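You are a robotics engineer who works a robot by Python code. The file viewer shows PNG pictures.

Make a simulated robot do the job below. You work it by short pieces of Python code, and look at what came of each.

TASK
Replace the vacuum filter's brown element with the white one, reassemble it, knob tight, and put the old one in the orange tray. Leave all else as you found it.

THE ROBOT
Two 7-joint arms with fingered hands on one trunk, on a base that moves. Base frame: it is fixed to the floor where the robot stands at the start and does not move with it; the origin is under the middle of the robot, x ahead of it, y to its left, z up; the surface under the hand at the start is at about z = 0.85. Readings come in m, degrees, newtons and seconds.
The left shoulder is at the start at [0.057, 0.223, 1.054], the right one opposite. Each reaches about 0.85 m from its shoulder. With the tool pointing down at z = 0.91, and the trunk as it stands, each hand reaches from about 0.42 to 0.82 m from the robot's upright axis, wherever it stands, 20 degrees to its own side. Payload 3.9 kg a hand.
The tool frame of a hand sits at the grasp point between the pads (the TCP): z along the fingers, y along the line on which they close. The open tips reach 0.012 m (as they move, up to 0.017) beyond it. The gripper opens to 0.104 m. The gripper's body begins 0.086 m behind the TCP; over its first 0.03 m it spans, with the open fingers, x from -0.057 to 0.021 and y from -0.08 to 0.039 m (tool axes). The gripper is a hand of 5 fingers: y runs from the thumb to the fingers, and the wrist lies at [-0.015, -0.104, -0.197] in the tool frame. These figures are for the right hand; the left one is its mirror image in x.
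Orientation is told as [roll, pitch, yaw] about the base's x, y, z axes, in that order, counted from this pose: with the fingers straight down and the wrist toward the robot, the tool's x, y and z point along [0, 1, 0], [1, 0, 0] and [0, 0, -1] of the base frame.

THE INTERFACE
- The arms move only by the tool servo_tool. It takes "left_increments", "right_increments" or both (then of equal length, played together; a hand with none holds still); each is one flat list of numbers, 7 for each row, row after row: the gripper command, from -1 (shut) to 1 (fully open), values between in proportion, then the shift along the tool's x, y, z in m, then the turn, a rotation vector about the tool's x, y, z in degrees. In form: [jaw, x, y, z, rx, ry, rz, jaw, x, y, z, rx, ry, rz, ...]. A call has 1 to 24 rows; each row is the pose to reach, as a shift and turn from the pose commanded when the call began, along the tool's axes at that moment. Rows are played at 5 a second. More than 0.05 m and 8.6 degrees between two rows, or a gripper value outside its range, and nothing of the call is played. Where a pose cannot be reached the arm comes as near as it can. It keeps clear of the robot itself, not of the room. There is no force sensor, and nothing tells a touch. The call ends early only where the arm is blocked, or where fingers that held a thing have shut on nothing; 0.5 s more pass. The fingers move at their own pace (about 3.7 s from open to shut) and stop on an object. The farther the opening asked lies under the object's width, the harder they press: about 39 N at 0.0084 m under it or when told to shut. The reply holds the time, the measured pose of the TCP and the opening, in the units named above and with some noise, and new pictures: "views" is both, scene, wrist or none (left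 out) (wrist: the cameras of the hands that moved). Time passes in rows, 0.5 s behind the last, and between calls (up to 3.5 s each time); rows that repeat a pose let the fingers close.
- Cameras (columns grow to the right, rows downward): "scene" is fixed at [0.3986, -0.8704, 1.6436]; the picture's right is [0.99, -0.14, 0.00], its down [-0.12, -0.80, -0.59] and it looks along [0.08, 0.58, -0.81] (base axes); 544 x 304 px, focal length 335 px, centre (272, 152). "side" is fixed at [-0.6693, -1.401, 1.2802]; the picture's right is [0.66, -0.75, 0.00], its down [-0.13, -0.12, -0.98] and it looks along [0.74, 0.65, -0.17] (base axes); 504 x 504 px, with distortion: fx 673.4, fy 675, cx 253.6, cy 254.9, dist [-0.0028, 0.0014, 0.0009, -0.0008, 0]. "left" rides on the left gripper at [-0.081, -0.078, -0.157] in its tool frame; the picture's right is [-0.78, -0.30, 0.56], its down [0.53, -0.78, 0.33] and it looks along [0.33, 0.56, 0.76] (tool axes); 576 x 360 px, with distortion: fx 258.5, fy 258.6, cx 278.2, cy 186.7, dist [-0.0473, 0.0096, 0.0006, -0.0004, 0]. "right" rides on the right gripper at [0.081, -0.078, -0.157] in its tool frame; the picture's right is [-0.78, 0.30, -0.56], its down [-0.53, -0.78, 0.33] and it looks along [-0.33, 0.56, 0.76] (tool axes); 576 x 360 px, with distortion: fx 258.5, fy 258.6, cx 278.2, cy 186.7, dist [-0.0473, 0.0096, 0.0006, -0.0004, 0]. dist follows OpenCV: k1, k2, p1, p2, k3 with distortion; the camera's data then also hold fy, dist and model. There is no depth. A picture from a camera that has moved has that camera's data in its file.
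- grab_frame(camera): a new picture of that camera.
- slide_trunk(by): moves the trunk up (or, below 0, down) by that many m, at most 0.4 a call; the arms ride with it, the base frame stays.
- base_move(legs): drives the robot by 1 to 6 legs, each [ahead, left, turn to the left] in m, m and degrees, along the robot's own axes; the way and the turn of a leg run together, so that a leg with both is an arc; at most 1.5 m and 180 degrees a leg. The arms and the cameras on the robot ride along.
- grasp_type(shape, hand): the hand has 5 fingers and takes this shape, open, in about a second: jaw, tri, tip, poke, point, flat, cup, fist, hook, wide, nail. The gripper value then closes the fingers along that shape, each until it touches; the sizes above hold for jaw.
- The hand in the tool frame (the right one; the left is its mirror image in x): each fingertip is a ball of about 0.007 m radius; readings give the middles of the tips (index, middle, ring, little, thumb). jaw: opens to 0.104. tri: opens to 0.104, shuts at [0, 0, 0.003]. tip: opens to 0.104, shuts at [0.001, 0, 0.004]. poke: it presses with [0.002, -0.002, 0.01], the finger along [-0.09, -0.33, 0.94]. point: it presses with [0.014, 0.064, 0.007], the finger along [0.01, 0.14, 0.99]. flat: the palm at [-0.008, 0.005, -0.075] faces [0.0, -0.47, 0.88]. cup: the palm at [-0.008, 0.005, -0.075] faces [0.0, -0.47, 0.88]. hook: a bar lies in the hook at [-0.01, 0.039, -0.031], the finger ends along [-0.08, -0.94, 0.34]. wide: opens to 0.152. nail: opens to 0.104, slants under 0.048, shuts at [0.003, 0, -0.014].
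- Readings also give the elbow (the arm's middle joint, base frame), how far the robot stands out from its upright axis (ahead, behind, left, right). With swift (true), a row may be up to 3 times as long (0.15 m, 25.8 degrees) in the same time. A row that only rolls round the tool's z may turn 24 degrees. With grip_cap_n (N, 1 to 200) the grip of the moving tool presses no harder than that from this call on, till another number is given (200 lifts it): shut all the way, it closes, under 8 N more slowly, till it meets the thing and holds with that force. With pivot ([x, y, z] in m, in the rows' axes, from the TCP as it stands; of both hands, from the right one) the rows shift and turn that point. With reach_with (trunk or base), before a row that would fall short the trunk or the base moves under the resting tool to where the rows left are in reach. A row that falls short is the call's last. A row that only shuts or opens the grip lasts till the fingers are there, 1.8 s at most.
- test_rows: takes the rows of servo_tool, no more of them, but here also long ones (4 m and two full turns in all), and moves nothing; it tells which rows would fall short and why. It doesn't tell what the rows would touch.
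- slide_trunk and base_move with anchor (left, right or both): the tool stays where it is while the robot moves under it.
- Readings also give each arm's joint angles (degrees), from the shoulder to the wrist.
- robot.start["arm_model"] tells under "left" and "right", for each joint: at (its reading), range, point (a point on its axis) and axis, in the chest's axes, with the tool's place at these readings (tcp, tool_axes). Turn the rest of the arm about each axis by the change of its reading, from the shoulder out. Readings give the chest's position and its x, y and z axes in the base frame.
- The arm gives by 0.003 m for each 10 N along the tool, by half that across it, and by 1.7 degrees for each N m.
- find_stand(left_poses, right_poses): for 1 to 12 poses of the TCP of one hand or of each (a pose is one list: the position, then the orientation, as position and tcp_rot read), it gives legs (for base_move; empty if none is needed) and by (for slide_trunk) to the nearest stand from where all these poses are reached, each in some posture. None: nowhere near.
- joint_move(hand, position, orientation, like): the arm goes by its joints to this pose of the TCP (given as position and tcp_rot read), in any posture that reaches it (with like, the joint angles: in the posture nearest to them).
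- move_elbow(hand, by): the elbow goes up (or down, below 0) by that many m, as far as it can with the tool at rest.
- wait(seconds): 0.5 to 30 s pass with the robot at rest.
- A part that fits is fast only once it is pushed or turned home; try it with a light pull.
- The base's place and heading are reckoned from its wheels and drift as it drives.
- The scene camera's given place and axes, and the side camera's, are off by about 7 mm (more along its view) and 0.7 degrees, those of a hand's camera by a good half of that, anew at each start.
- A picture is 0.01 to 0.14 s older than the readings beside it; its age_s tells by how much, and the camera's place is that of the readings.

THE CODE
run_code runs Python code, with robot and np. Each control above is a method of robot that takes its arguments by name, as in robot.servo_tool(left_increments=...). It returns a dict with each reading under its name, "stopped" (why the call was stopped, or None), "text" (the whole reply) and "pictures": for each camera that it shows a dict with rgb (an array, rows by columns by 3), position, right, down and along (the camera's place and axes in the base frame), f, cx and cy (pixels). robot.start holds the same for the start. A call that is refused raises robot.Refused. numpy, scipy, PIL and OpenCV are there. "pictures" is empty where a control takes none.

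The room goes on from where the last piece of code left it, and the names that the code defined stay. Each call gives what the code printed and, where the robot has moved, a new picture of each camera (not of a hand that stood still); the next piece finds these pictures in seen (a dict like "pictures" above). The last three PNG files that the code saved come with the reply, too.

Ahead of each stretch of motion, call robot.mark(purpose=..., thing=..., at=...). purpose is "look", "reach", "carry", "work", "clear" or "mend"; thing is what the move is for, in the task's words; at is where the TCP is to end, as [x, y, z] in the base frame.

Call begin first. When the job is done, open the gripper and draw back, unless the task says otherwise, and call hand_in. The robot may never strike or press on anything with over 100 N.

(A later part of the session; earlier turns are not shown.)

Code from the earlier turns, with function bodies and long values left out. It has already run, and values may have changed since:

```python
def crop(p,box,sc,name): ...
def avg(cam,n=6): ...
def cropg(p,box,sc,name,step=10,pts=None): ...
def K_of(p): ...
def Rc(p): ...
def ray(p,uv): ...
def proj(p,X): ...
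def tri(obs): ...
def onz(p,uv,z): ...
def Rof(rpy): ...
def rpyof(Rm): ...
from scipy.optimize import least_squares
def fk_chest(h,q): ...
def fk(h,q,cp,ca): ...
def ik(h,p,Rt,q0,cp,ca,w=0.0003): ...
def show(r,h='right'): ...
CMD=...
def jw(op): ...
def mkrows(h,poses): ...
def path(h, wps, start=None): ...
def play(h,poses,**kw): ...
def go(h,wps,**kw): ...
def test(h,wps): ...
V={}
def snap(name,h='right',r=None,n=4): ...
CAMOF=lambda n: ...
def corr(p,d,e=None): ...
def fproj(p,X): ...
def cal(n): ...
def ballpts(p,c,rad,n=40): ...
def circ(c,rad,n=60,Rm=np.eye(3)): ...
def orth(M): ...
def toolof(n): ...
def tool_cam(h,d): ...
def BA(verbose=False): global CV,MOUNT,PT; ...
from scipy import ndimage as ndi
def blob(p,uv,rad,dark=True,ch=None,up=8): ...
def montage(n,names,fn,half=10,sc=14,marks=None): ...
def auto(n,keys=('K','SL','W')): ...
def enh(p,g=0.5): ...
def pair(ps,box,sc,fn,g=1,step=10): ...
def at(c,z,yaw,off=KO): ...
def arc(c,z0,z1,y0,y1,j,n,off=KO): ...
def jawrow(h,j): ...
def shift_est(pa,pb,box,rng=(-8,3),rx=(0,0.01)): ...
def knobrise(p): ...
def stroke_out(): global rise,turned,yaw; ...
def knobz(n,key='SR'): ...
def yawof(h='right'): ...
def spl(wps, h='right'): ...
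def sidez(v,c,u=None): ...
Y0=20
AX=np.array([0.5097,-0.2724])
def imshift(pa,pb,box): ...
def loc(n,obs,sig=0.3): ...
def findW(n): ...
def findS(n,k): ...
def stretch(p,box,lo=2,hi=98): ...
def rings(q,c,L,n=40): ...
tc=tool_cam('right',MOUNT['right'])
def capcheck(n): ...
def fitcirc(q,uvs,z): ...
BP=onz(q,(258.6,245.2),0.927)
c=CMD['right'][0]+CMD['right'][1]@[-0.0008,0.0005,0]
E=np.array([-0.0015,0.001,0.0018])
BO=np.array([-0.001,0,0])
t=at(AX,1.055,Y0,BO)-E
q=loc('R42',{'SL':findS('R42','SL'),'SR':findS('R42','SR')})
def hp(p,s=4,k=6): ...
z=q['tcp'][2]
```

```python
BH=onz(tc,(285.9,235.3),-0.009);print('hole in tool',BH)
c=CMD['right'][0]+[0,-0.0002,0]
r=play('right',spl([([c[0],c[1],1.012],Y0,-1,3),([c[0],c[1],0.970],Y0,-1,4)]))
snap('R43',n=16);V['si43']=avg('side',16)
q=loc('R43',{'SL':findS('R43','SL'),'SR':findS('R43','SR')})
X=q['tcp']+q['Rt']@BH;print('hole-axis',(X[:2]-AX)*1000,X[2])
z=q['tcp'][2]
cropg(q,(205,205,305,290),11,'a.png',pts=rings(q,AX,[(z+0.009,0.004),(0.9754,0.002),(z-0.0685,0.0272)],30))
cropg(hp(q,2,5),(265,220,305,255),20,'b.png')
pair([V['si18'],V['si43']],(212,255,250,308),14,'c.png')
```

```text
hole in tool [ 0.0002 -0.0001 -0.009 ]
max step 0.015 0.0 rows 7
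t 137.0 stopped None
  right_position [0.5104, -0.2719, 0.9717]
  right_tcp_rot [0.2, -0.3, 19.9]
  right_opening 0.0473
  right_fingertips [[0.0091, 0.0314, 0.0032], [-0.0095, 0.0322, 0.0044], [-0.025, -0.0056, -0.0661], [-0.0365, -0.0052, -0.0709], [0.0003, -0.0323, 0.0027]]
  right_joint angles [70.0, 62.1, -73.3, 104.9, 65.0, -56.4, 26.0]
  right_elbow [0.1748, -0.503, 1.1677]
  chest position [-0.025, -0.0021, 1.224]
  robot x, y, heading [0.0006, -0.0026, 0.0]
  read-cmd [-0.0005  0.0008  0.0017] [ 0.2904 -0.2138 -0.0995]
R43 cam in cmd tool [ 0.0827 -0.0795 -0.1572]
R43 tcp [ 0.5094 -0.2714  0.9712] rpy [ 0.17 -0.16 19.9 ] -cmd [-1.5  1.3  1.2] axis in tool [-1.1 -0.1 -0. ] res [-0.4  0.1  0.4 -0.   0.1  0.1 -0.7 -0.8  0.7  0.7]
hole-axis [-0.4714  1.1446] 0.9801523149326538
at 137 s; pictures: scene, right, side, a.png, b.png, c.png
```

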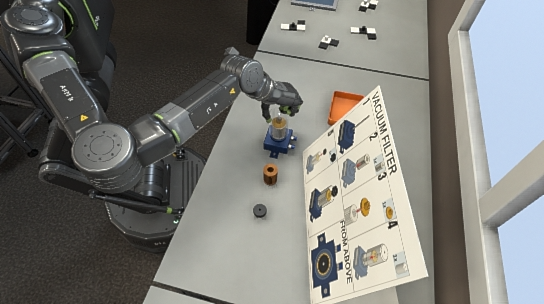

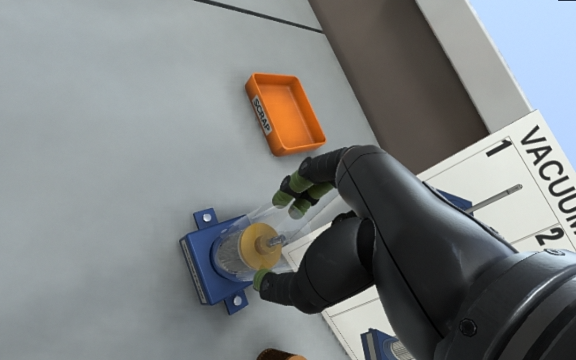

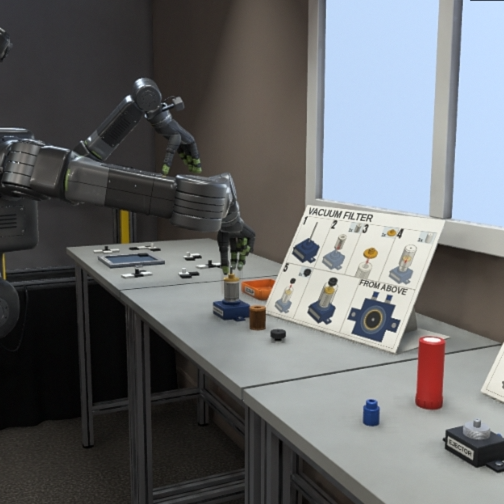

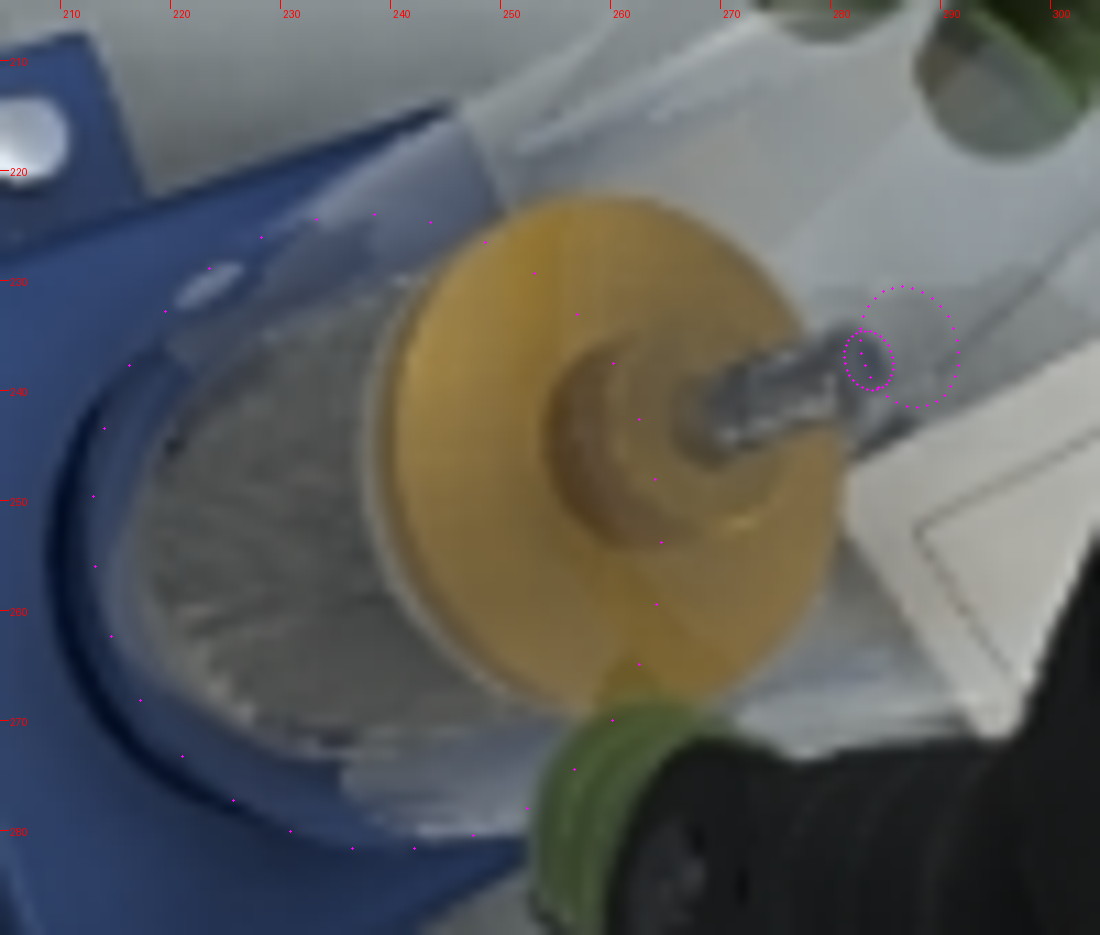

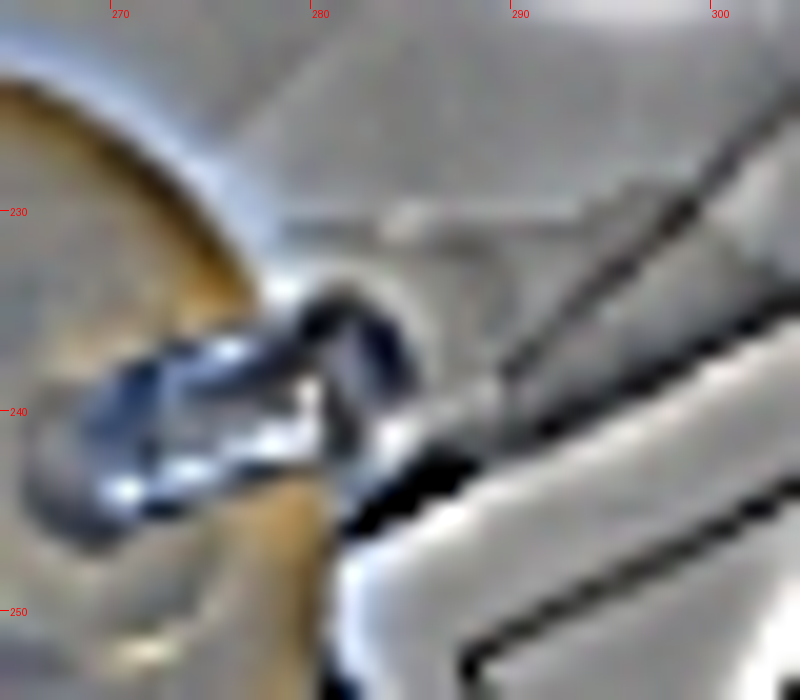

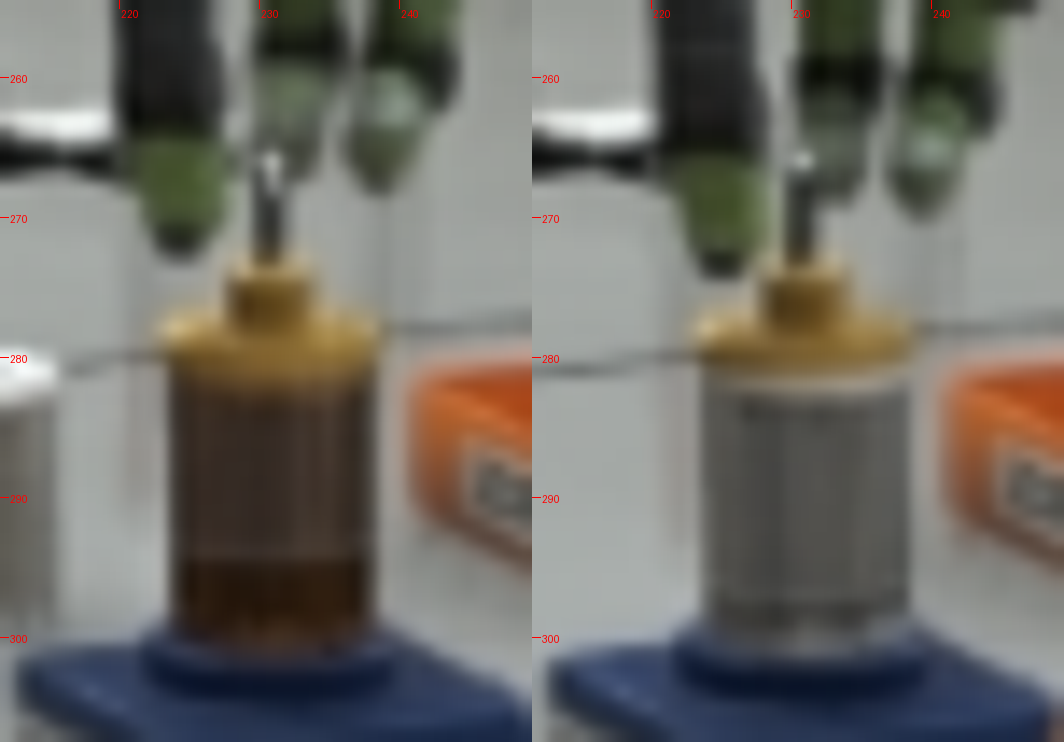

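```python
c=CMD['right'][0]+[0,-0.0005,0]
r=play('right',spl([([c[0],c[1],0.959],Y0,-1,4)]))
snap('R44',n=8)
q=loc('R44',{'SL':findS('R44','SL'),'SR':findS('R44','SR')})
if q['tcp'][2]<0.9625:
    robot.mark(purpose='work',thing='clear bowl of the vacuum filter',at=[*AX,0.948])
    r=play('right',spl([([c[0],c[1],0.9452],Y0,-1,4)]))
snap('R45',n=16);V['si45']=avg('side',16)
q=loc('R45',{'SL':findS('R45','SL'),'SR':findS('R45','SR')})
pair([V['R17'],V['R45']],(205,195,315,295),7,'a.png',0.8)
pair([V['si15'],V['si45']],(212,260,250,312),14,'c.png')
```

```text
max step 0.003 0.0 rows 4
t 138.1 stopped None
  right_position [0.5102, -0.2723, 0.9615]
  right_tcp_rot [0.3, -0.3, 19.9]
  right_opening 0.0468
  right_fingertips [[0.0095, 0.0313, 0.0036], [-0.0087, 0.0312, 0.0039], [-0.025, -0.0056, -0.0661], [-0.0365, -0.0052, -0.0709], [0.0003, -0.0323, 0.0027]]
  right_joint angles [68.8, 62.0, -73.6, 104.5, 64.1, -55.2, 26.1]
  right_elbow [0.1731, -0.5033, 1.1667]
  chest position [-0.0253, -0.002, 1.2239]
  robot x, y, heading [0.0006, -0.0026, 0.0]
  read-cmd [-0.0007  0.0009  0.0025] [ 0.3844 -0.1796 -0.0992]
R44 cam in cmd tool [ 0.082  -0.0795 -0.16  ]
R44 tcp [ 0.5093 -0.2717  0.9617] rpy [ 0.24 -0.22 19.92] -cmd [-1.5  1.5  2.7] axis in tool [-0.8  0.1 -0. ] res [-0.8  0.8 -0.1  0.2  0.2  0.1 -0.7 -0.5  0.1  0.4]
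max step 0.003 0.0 rows 4
t 139.2 stopped None
  right_position [0.5104, -0.2717, 0.951]
  right_tcp_rot [0.1, -0.4, 19.9]
  right_opening 0.0467
  right_fingertips [[0.0095, 0.0313, 0.0036], [-0.0087, 0.0312, 0.0039], [-0.025, -0.0056, -0.0661], [-0.0365, -0.0052, -0.0709], [0.0002, -0.0334, 0.0026]]
  right_joint angles [67.5, 61.8, -73.9, 103.9, 62.9, -53.7, 26.2]
  right_elbow [0.1722, -0.5058, 1.1627]
  chest position [-0.0263, -0.0014, 1.225]
  robot x, y, heading [0.0006, -0.0026, 0.0]
  read-cmd [-0.0005  0.0015  0.0058] [ 0.2305 -0.3419 -0.0997]
R45 cam in cmd tool [ 0.0826 -0.0793 -0.1625]
R45 tcp [ 0.5093 -0.2717  0.9509] rpy [ 0.1  -0.3  19.87] -cmd [-1.5  1.5  5.7] axis in tool [-0.8  0.1 -0. ] res [-1.1 -0.  -0.1 -0.1  0.3  0.2 -0.7 -0.1  0.4  0.5]
at 139 s; pictures: scene, right, side, a.png, c.png
```

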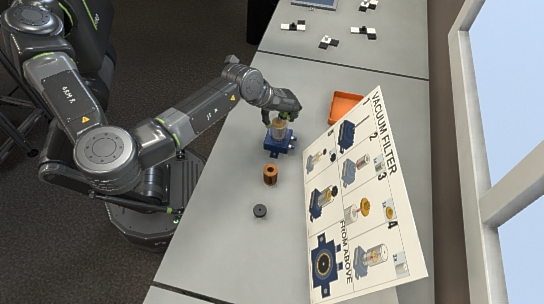

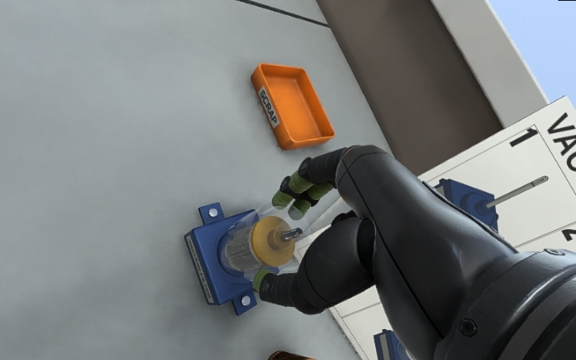

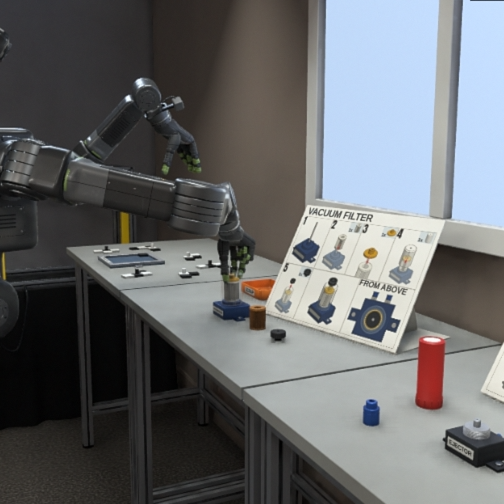

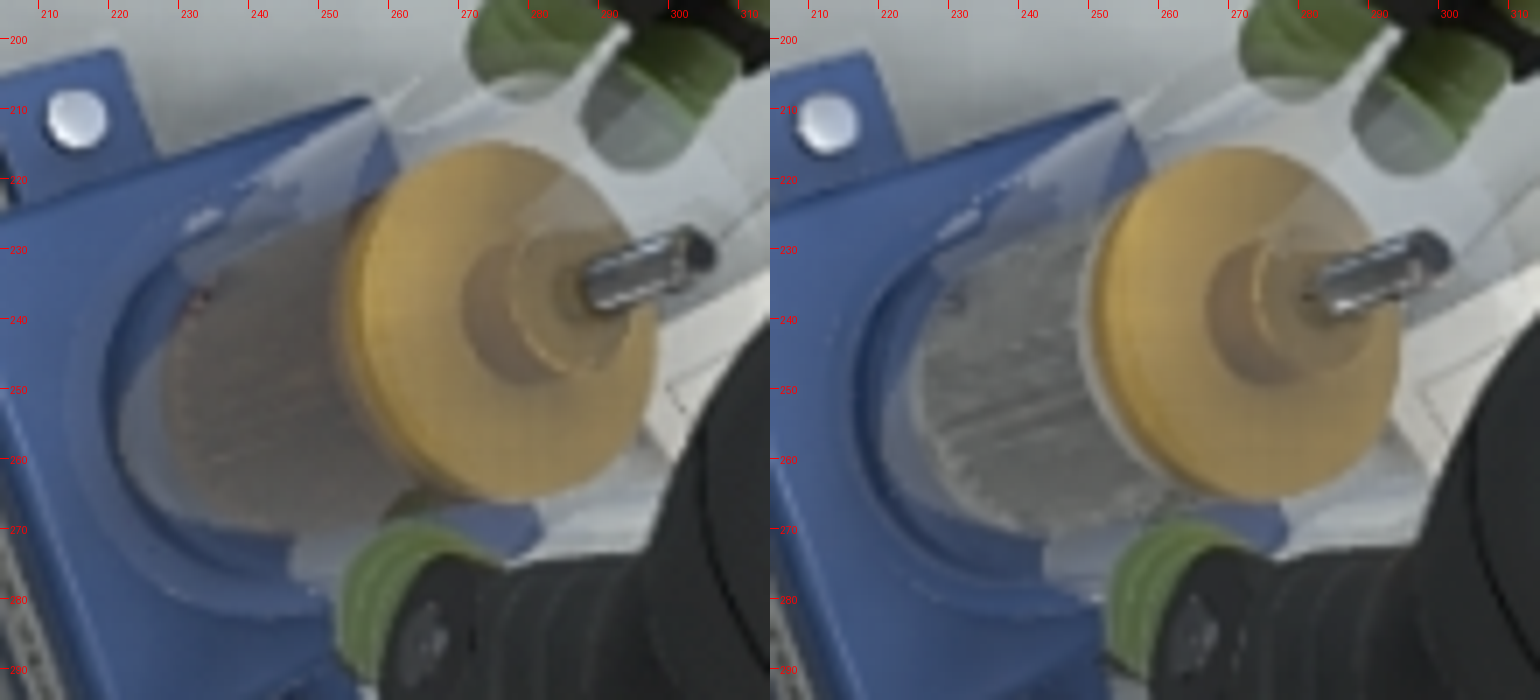

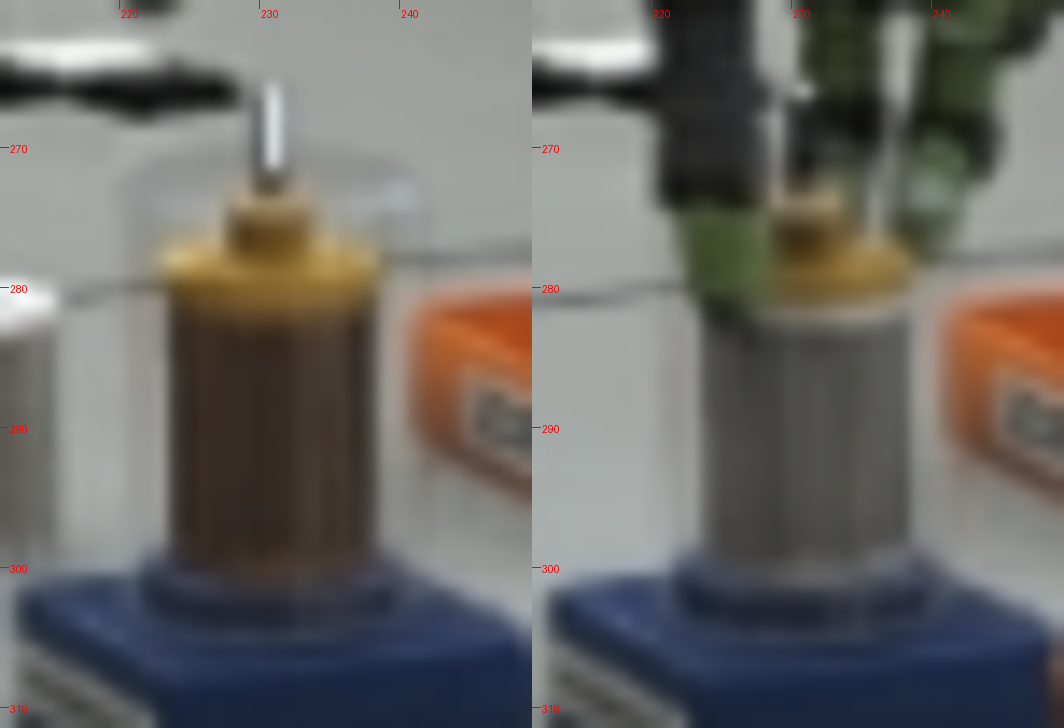

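```python
uv,_=blob(V['R14'],(260.3,243.4),7);KP=onz(CV['R14'],uv,0.8695);print(KP)
robot.mark(purpose='clear',thing='clear bowl of the vacuum filter',at=[*AX,1.0])
c=CMD['right'][0].copy()
r=play('right',jawrow('right',jw(0.068))+spl([([c[0],c[1],1.0],Y0,jw(0.068),3)]))
snap('R46',n=8);V['si46']=avg('side',16)
robot.mark(purpose='reach',thing='knob',at=[*KP[:2],0.867])
E=np.array([-0.0008,0.0005,0.0025])
t=at(KP,0.8675,60)-E
r=play('right',spl([([0.47,-0.39,0.975],40,jw(0.055),4),([t[0],t[1],0.895],60,jw(0.048),4),(t,60,jw(0.046),3)]))
snap('R47')
uv,_=blob(V['R47'],(282,236),8);uv,_=blob(V['R47'],uv,7.5);q=loc('R47',{});X=onz(q,uv,0.8695);print(uv,'knob in tool',q['Rt'].T@(X-q['tcp']))
pair([V['R15'],V['R46']],(185,205,295,305),7,'a.png',0.8)
pair([V['si15'],V['si46']],(212,260,250,312),14,'c.png')
pair([V['R6'],V['R47']],(225,195,315,290),7,'b.png',0.6)
```

```text
[ 0.4288 -0.4912  0.8695]
max step 0.018 0.0 rows 3
t 141.3 stopped None
  right_position [0.5095, -0.2723, 1.0038]
  right_tcp_rot [0.1, -0.2, 19.8]
  right_opening 0.0686
  right_fingertips [[0.0083, 0.0406, 0.0043], [-0.0095, 0.0409, 0.0036], [-0.0246, -0.0069, -0.0548], [-0.0358, -0.0082, -0.0618], [0.0003, -0.0424, 0.0028]]
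  right_joint angles [72.3, 62.6, -70.8, 105.9, 67.8, -60.5, 25.0]
  right_elbow [0.1752, -0.5047, 1.1803]
  chest position [-0.0247, -0.0017, 1.2237]
  robot x, y, heading [0.0006, -0.0026, 0.0]
  read-cmd [-0.0014  0.0009  0.0038] [ 0.1621 -0.154  -0.1998]
R46 cam in cmd tool [ 0.0821 -0.0805 -0.1595]
max step 0.043 6.6 rows 11
t 143.8 stopped None
  right_position [0.4273, -0.4912, 0.8677]
  right_tcp_rot [0.0, -0.1, 60.1]
  right_opening 0.047
  right_fingertips [[0.0089, 0.0304, 0.0041], [-0.0085, 0.0298, 0.0043], [-0.0246, -0.0069, -0.0548], [-0.0372, -0.0079, -0.062], [-0.0001, -0.0305, 0.0034]]
  right_joint angles [54.0, 74.0, -70.7, 68.4, 126.0, -61.2, -83.2]
  right_elbow [0.1038, -0.5334, 1.1632]
  chest position [-0.0249, -0.0041, 1.222]
  robot x, y, heading [0.0006, -0.0026, 0.0]
  read-cmd [-0.0012  0.0017  0.0027] [ 0.0866 -0.0499  0.1   ]
R47 cam in cmd tool [ 0.0829 -0.0794 -0.1571]
R47 tcp [ 0.4267 -0.492   0.8664] rpy [ 0.02 -0.1  59.99] -cmd [-1.8  0.9  1.4] axis in tool [ 38.  231.6   0.4] res [0. 0. 0. 0. 0. 0.]
(np.float64(283.85), np.float64(234.78)) knob in tool [-0.0013  0.0025 -0.0031]
at 144 s; pictures: scene, right, side, a.png, c.png, b.png
```

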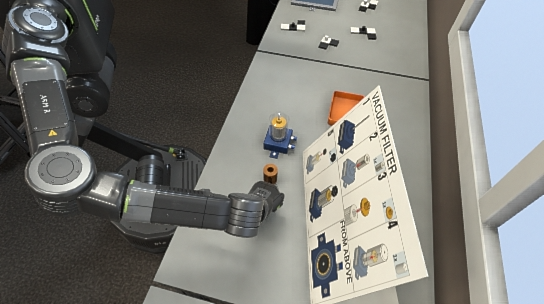

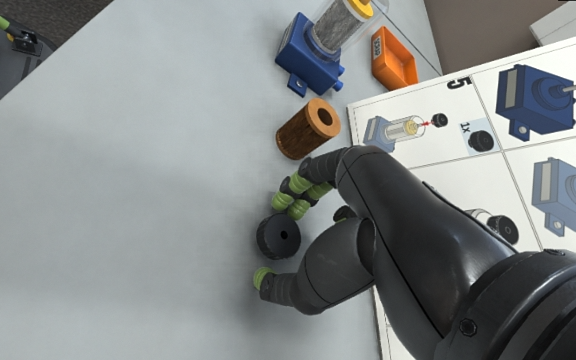

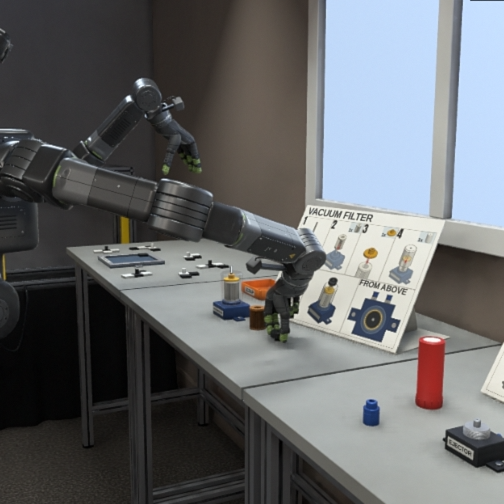

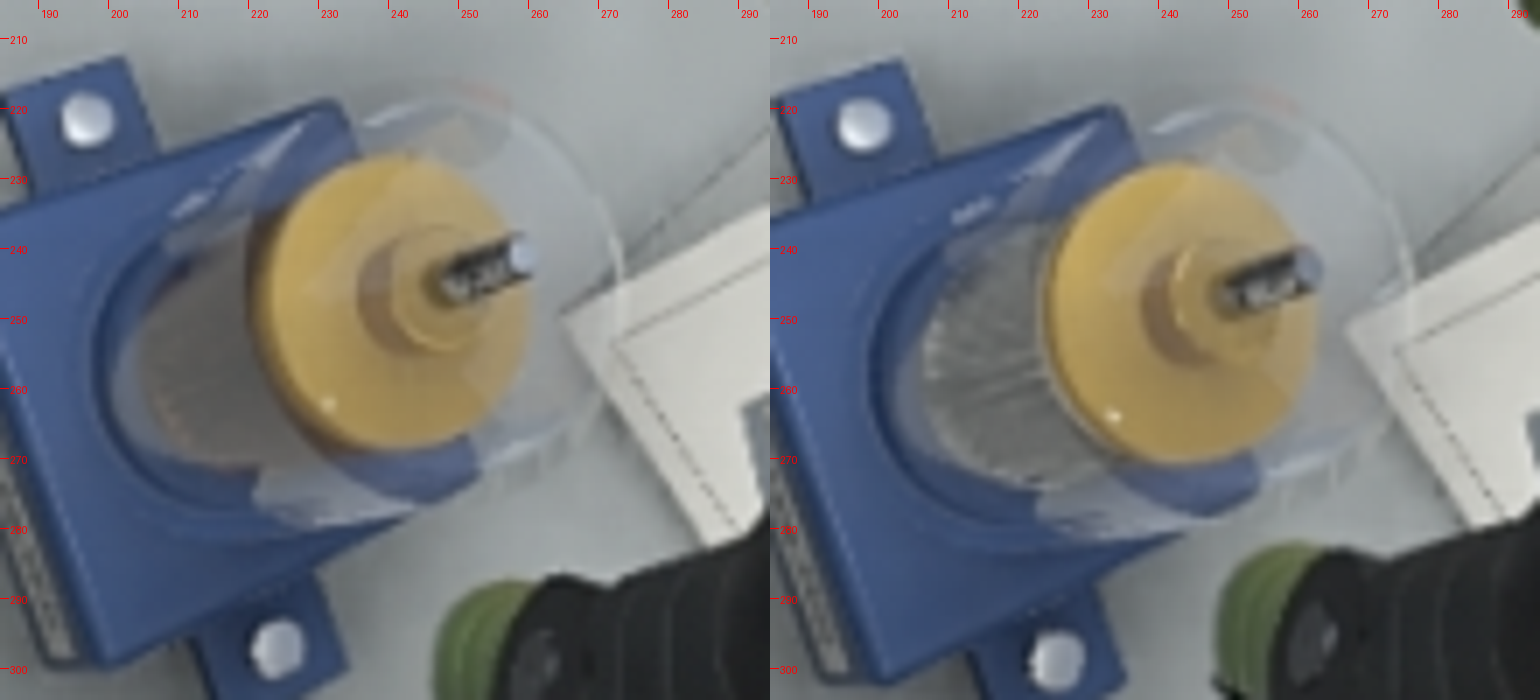

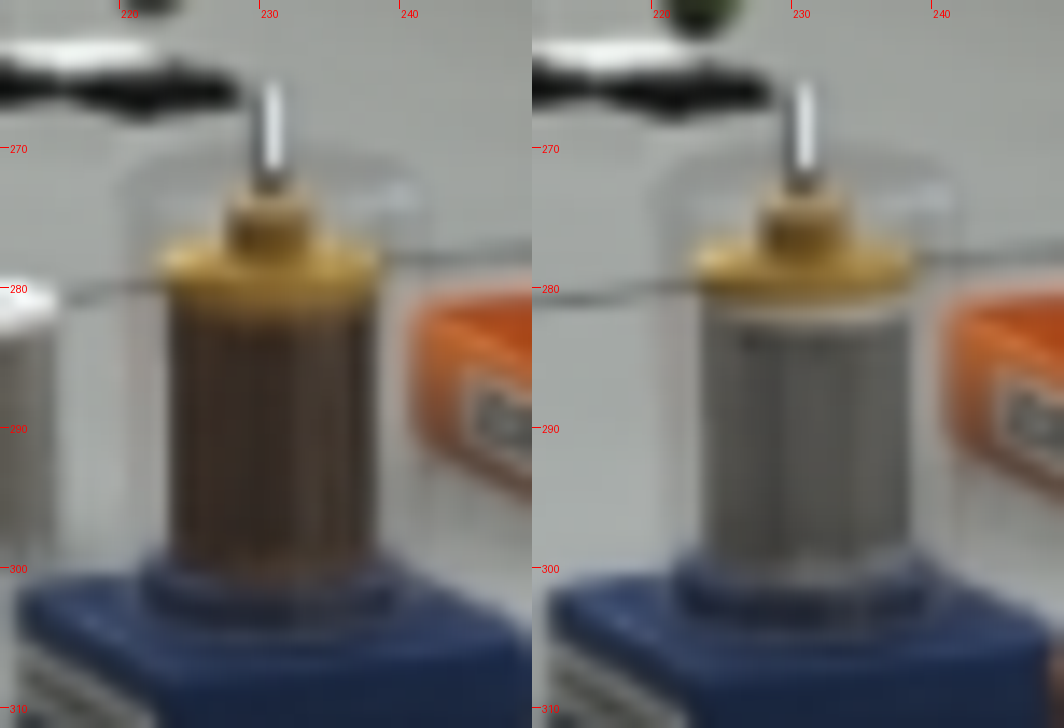

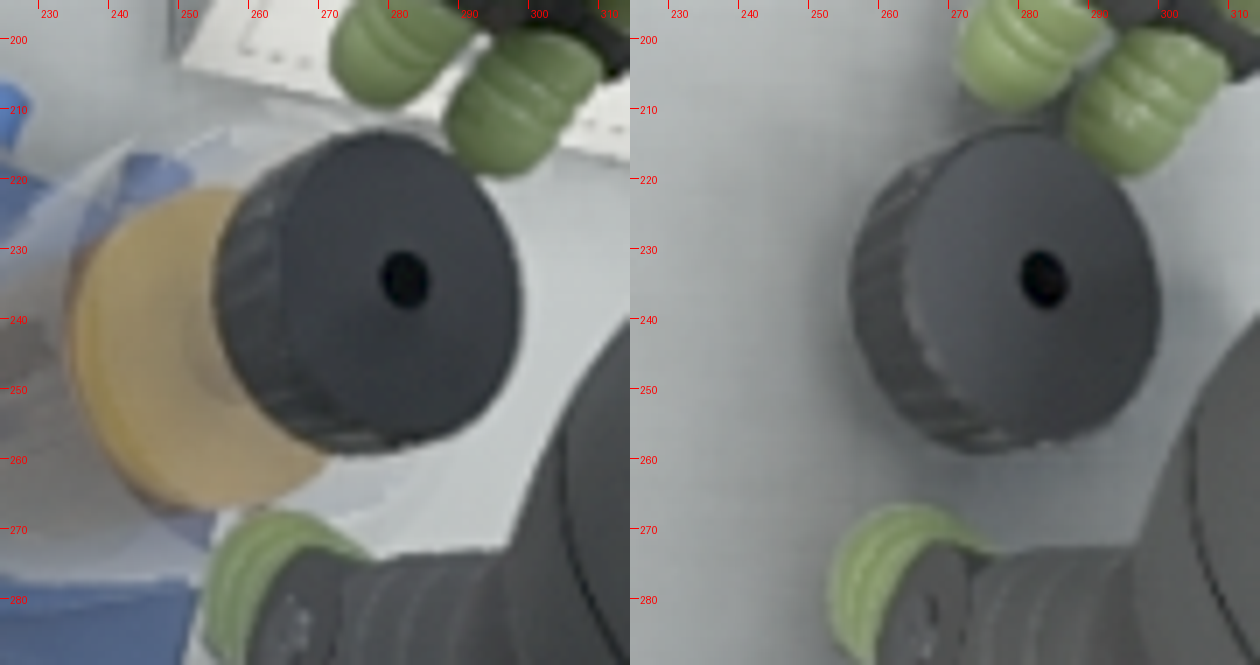

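```python
c=CMD['right'][0]+CMD['right'][1]@[-0.0008,0.0013,0]
r=play('right',[(c,CMD['right'][1],jw(0.039)),(c,CMD['right'][1],-1)],grip_cap_n=20)
snap('R48')
robot.mark(purpose='carry',thing='knob',at=[*AX,0.98])
E=np.array([-0.0014,-0.0003,0.0027])
t=at(AX,0.997,135)-E
w=spl([(c+[0.002,0.003,0.045],72,-1,3),([0.475,-0.365,1.005],112,-1,5),([t[0],t[1],1.006],135,-1,4),(t,135,-1,2)])
r=play('right',w)
def knobcheck(n):
    snap(n,n=8);V['si'+n[1:]]=avg('side',12)
    q=loc(n,{'SR':findS(n,'SR')})
    uv,_=blob(q,(283,236),8);uv,_=blob(q,uv,7.5);z=q['tcp'][2]+0.003;X=onz(q,uv,z);print(uv,'hole-axis',(X[:2]-AX)*1000)
    cropg(enh(q,.55),(225,205,315,280),11,'a.png',pts=rings(q,AX,[(z,0.0034),(z,0.0162),(z-0.011,0.0162)],36))
    pair([V['silast'],V['si'+n[1:]]],(212,245,250,290),16,'b.png',step=2)
knobcheck('R49')
pair([V['R11'],V['R48'],V['R49']],(245,205,310,270),8,'c.png',0.5)
```

```text
t 145.7 stopped None
  right_position [0.4287, -0.4892, 0.865]
  right_tcp_rot [-0.1, -0.1, 60.0]
  right_opening 0.0259
  right_fingertips [[0.0092, 0.018, 0.0033], [-0.0097, 0.0177, 0.0034], [-0.0246, -0.0066, -0.06], [-0.0354, -0.0083, -0.0668], [0.0004, -0.0229, 0.002]]
  right_joint angles [54.1, 73.8, -70.7, 68.5, 125.7, -61.0, -82.7]
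  right_elbow [0.1043, -0.534, 1.1636]
  chest position [-0.0249, -0.004, 1.222]
  robot x, y, heading [0.0006, -0.0026, 0.0]
  read-cmd [-0.0012  0.003  -0.    ] [ 0.0366 -0.1366 -0.0001]
R48 cam in cmd tool [ 0.0833 -0.0766 -0.1597]
max step 0.04 9.0 rows 14
Traceback (most recent call last):
  File "code52", line 9, in <module>
    r=play('right',w)
  File "code8", line 22, in play
    r=robot.servo_tool(**{h+'_increments':mkrows(h,poses)},**kw)
Refused: row 6 steps farther than a row can; nothing moved
at 146 s; pictures: scene, right, side
```

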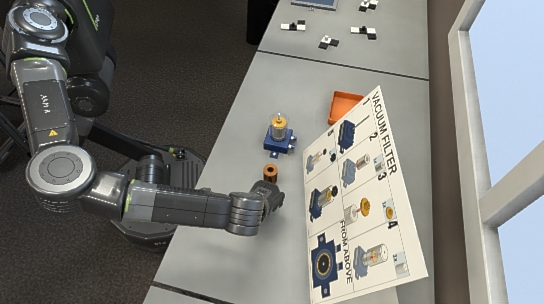

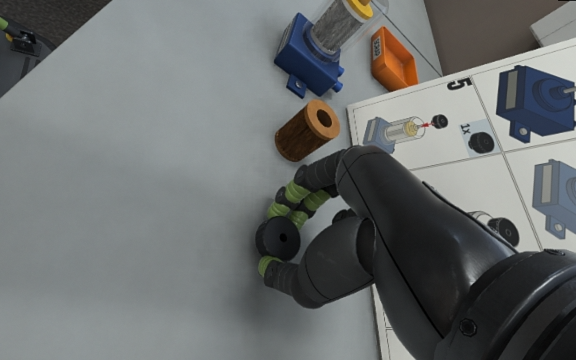

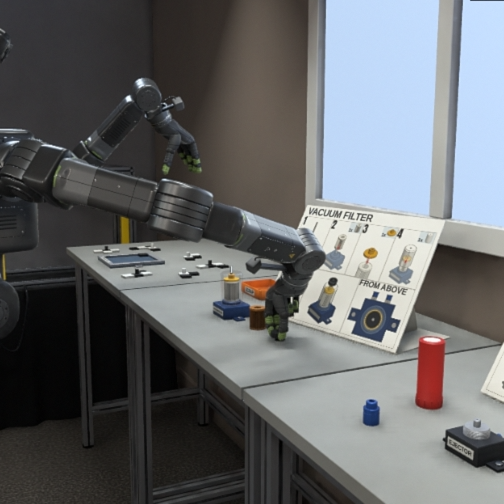

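```python
uv,_=blob(V['R48'],(283,238),8);uv,_=blob(V['R48'],uv,7.5);KO2=onz(tc,uv,-0.003);print(uv,KO2);KO2[2]=0
t=at(AX,0.997,135,KO2)-E
w=spl([(c+[0.002,0.003,0.045],76,-1,3),([0.475,-0.365,1.005],112,-1,5),([t[0],t[1],1.006],135,-1,4),(t,135,-1,2)])
r=play('right',w)
def knobcheck(n):
    snap(n,n=8);V['si'+n[1:]]=avg('side',12)
    q=loc(n,{'SR':findS(n,'SR')})
    uv,_=blob(q,(283,237),8);uv,_=blob(q,uv,7.5);z=q['tcp'][2]+0.003;X=onz(q,uv,z);print(uv,'hole-axis',(X[:2]-AX)*1000)
    cropg(enh(q,.55),(225,205,315,280),11,'a.png',pts=rings(q,AX,[(z,0.0034),(z,0.0162),(z-0.011,0.0162)],36))
    pair([V['silast'],V['si'+n[1:]]],(212,245,250,290),16,'b.png',step=2)
knobcheck('R49')
pair([V['R11'],V['R48'],V['R49']],(245,205,310,270),8,'c.png',0.5)
q=loc('R11',{'SR':findS('R11','SR')});uv,_=blob(q,(283,237),8);uv,_=blob(q,uv,7.5);print('ref',uv,(onz(q,uv,q['tcp'][2]+0.003)[:2]-AX)*1000)
```

```text
(np.float64(283.08), np.float64(237.45)) [-0.0014  0.0003 -0.003 ]
max step 0.04 7.7 rows 14
t 149.0 stopped None
  right_position [0.5102, -0.2724, 0.9958]
  right_tcp_rot [-0.1, 0.2, 135.0]
  right_opening 0.0254
  right_fingertips [[0.0092, 0.018, 0.0033], [-0.0097, 0.0177, 0.0034], [-0.0246, -0.0042, -0.0644], [-0.0372, -0.0053, -0.0701], [0.0004, -0.0229, 0.002]]
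  right_joint angles [81.1, 33.8, -73.1, 49.6, 109.9, -110.7, -113.5]
  right_elbow [0.2949, -0.3889, 1.1836]
  chest position [-0.024, -0.0021, 1.2232]
  robot x, y, heading [0.0006, -0.0026, 0.0]
  read-cmd [-0.0001  0.0009  0.0015] [-0.0707 -0.2121  0.0002]
R49 cam in cmd tool [ 0.0829 -0.0774 -0.1587]
R49 tcp [ 0.5095 -0.2741  0.9957] rpy [ -0.1    0.21 135.01] -cmd [-0.8 -0.8  1.4] axis in tool [-1.3  1.1 -0. ] res [ 0.1 -1.1 -0.3 -0.4 -0.   0.1 -0.5  0.2]
(np.float64(282.76), np.float64(237.4)) hole-axis [ 0.516  -0.7135]
R11 tcp [ 0.5097 -0.2746  0.9825] rpy [ -0.09  -0.2  134.97] -cmd [-1.1 -0.7  1.7] axis in tool [-1.5  1.6  0. ] res [-0.2 -2.7 -0.7 -0.8  0.   0.1 -1.3  0.3]
ref (np.float64(283.65), np.float64(236.21)) [ 0.1623 -0.1069]
at 149 s; pictures: scene, right, side, a.png, b.png, c.png
```

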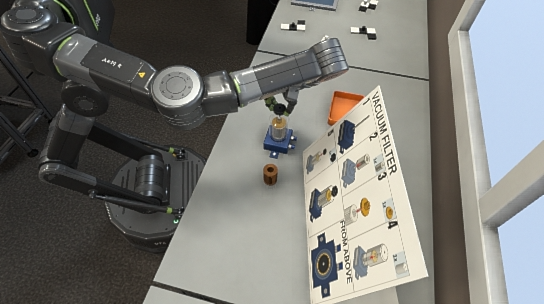

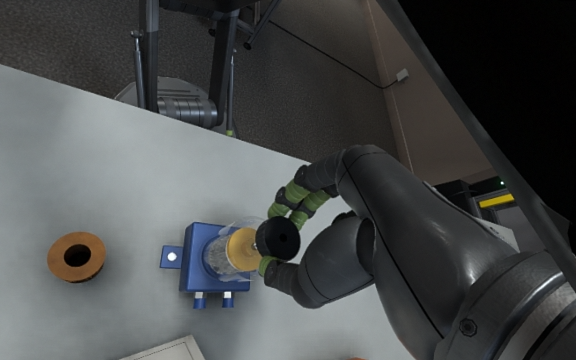

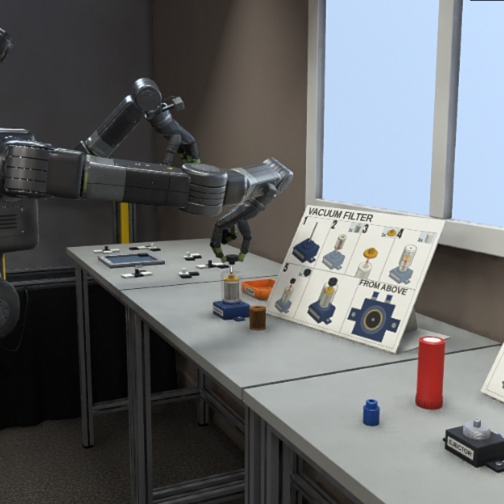

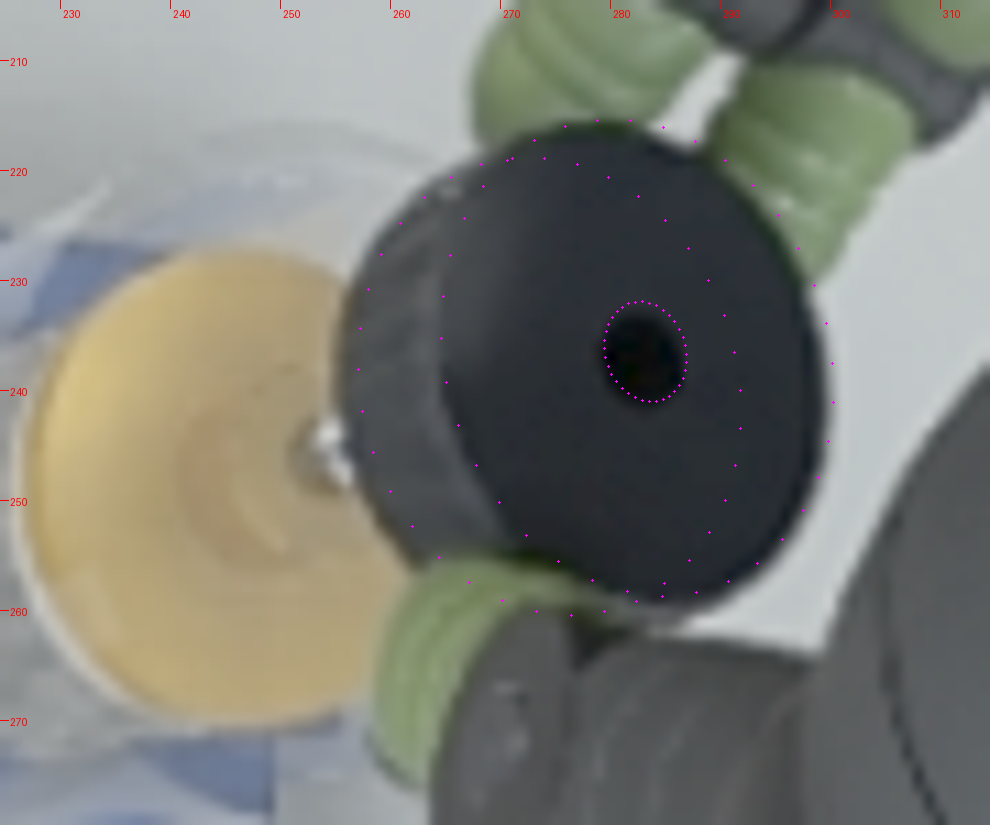

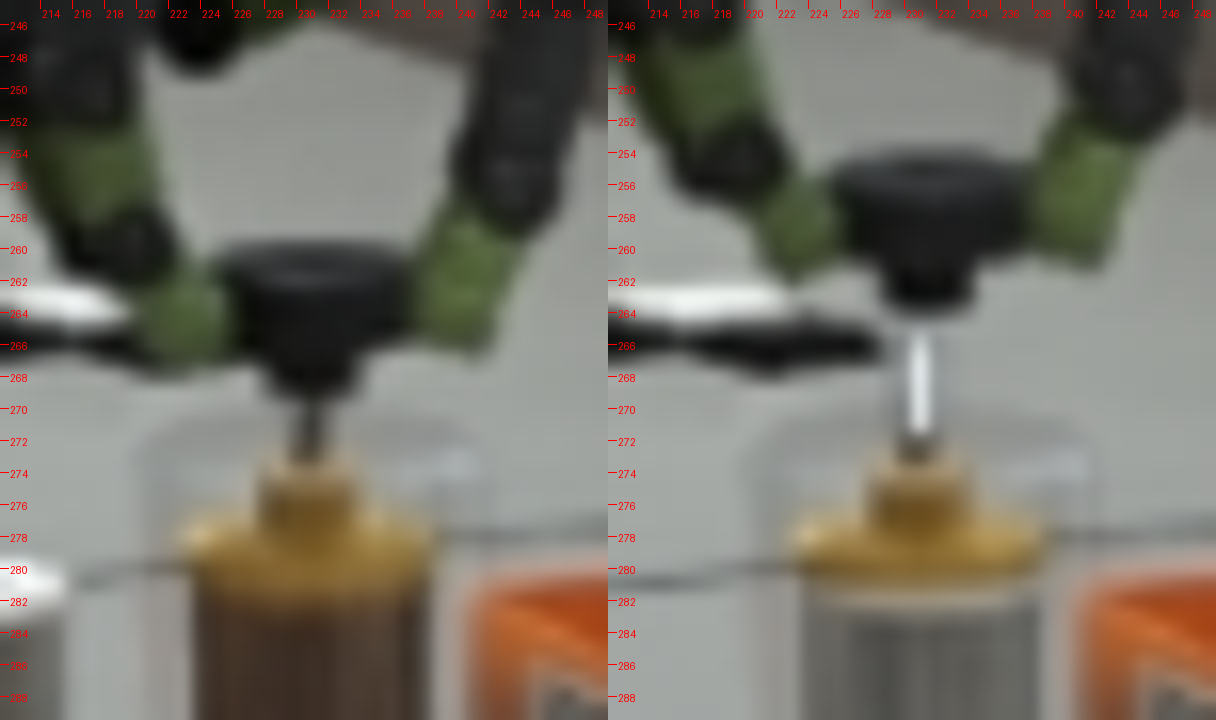

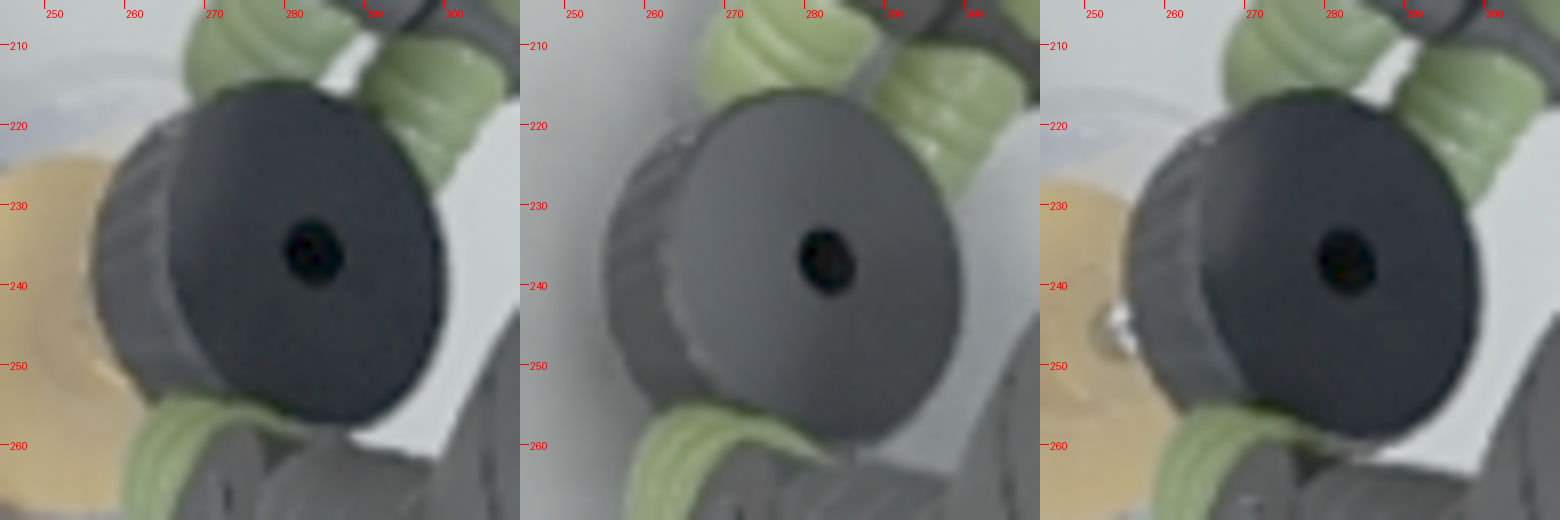

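```python
c=CMD['right'][0]+[-0.0006,0.0010,0]
r=play('right',spl([(c-[0,0,0.0005],135,-1,1),([c[0],c[1],0.984],135,-1,4)]))
knobcheck('R50')
```

```text
max step 0.004 0.0 rows 5
t 150.3 stopped None
  right_position [0.5093, -0.2715, 0.9872]
  right_tcp_rot [-0.2, 0.1, 135.0]
  right_opening 0.0254
  right_fingertips [[0.0092, 0.018, 0.0033], [-0.0097, 0.0177, 0.0034], [-0.0246, -0.0042, -0.0644], [-0.0372, -0.0053, -0.0701], [0.0004, -0.0229, 0.002]]
  right_joint angles [80.1, 33.8, -73.0, 49.9, 109.5, -109.8, -113.9]
  right_elbow [0.2945, -0.3892, 1.1781]
  chest position [-0.0241, -0.0021, 1.2232]
  robot x, y, heading [0.0006, -0.0026, 0.0]
  read-cmd [-0.0004  0.0008  0.0032] [ 0.0707 -0.2121  0.0002]
R50 cam in cmd tool [ 0.0831 -0.0778 -0.1593]
R50 tcp [ 0.5088 -0.2731  0.9866] rpy [ -0.16   0.14 135.  ] -cmd [-0.8 -0.7  2.6] axis in tool [-1.1 -0.2  0. ] res [ 0.1 -0.7 -0.2 -0.2 -0.   0.  -0.3  0.1]
(np.float64(282.79), np.float64(237.41)) hole-axis [-0.1641  0.3219]
at 150 s; pictures: scene, right, side, a.png, b.png
```

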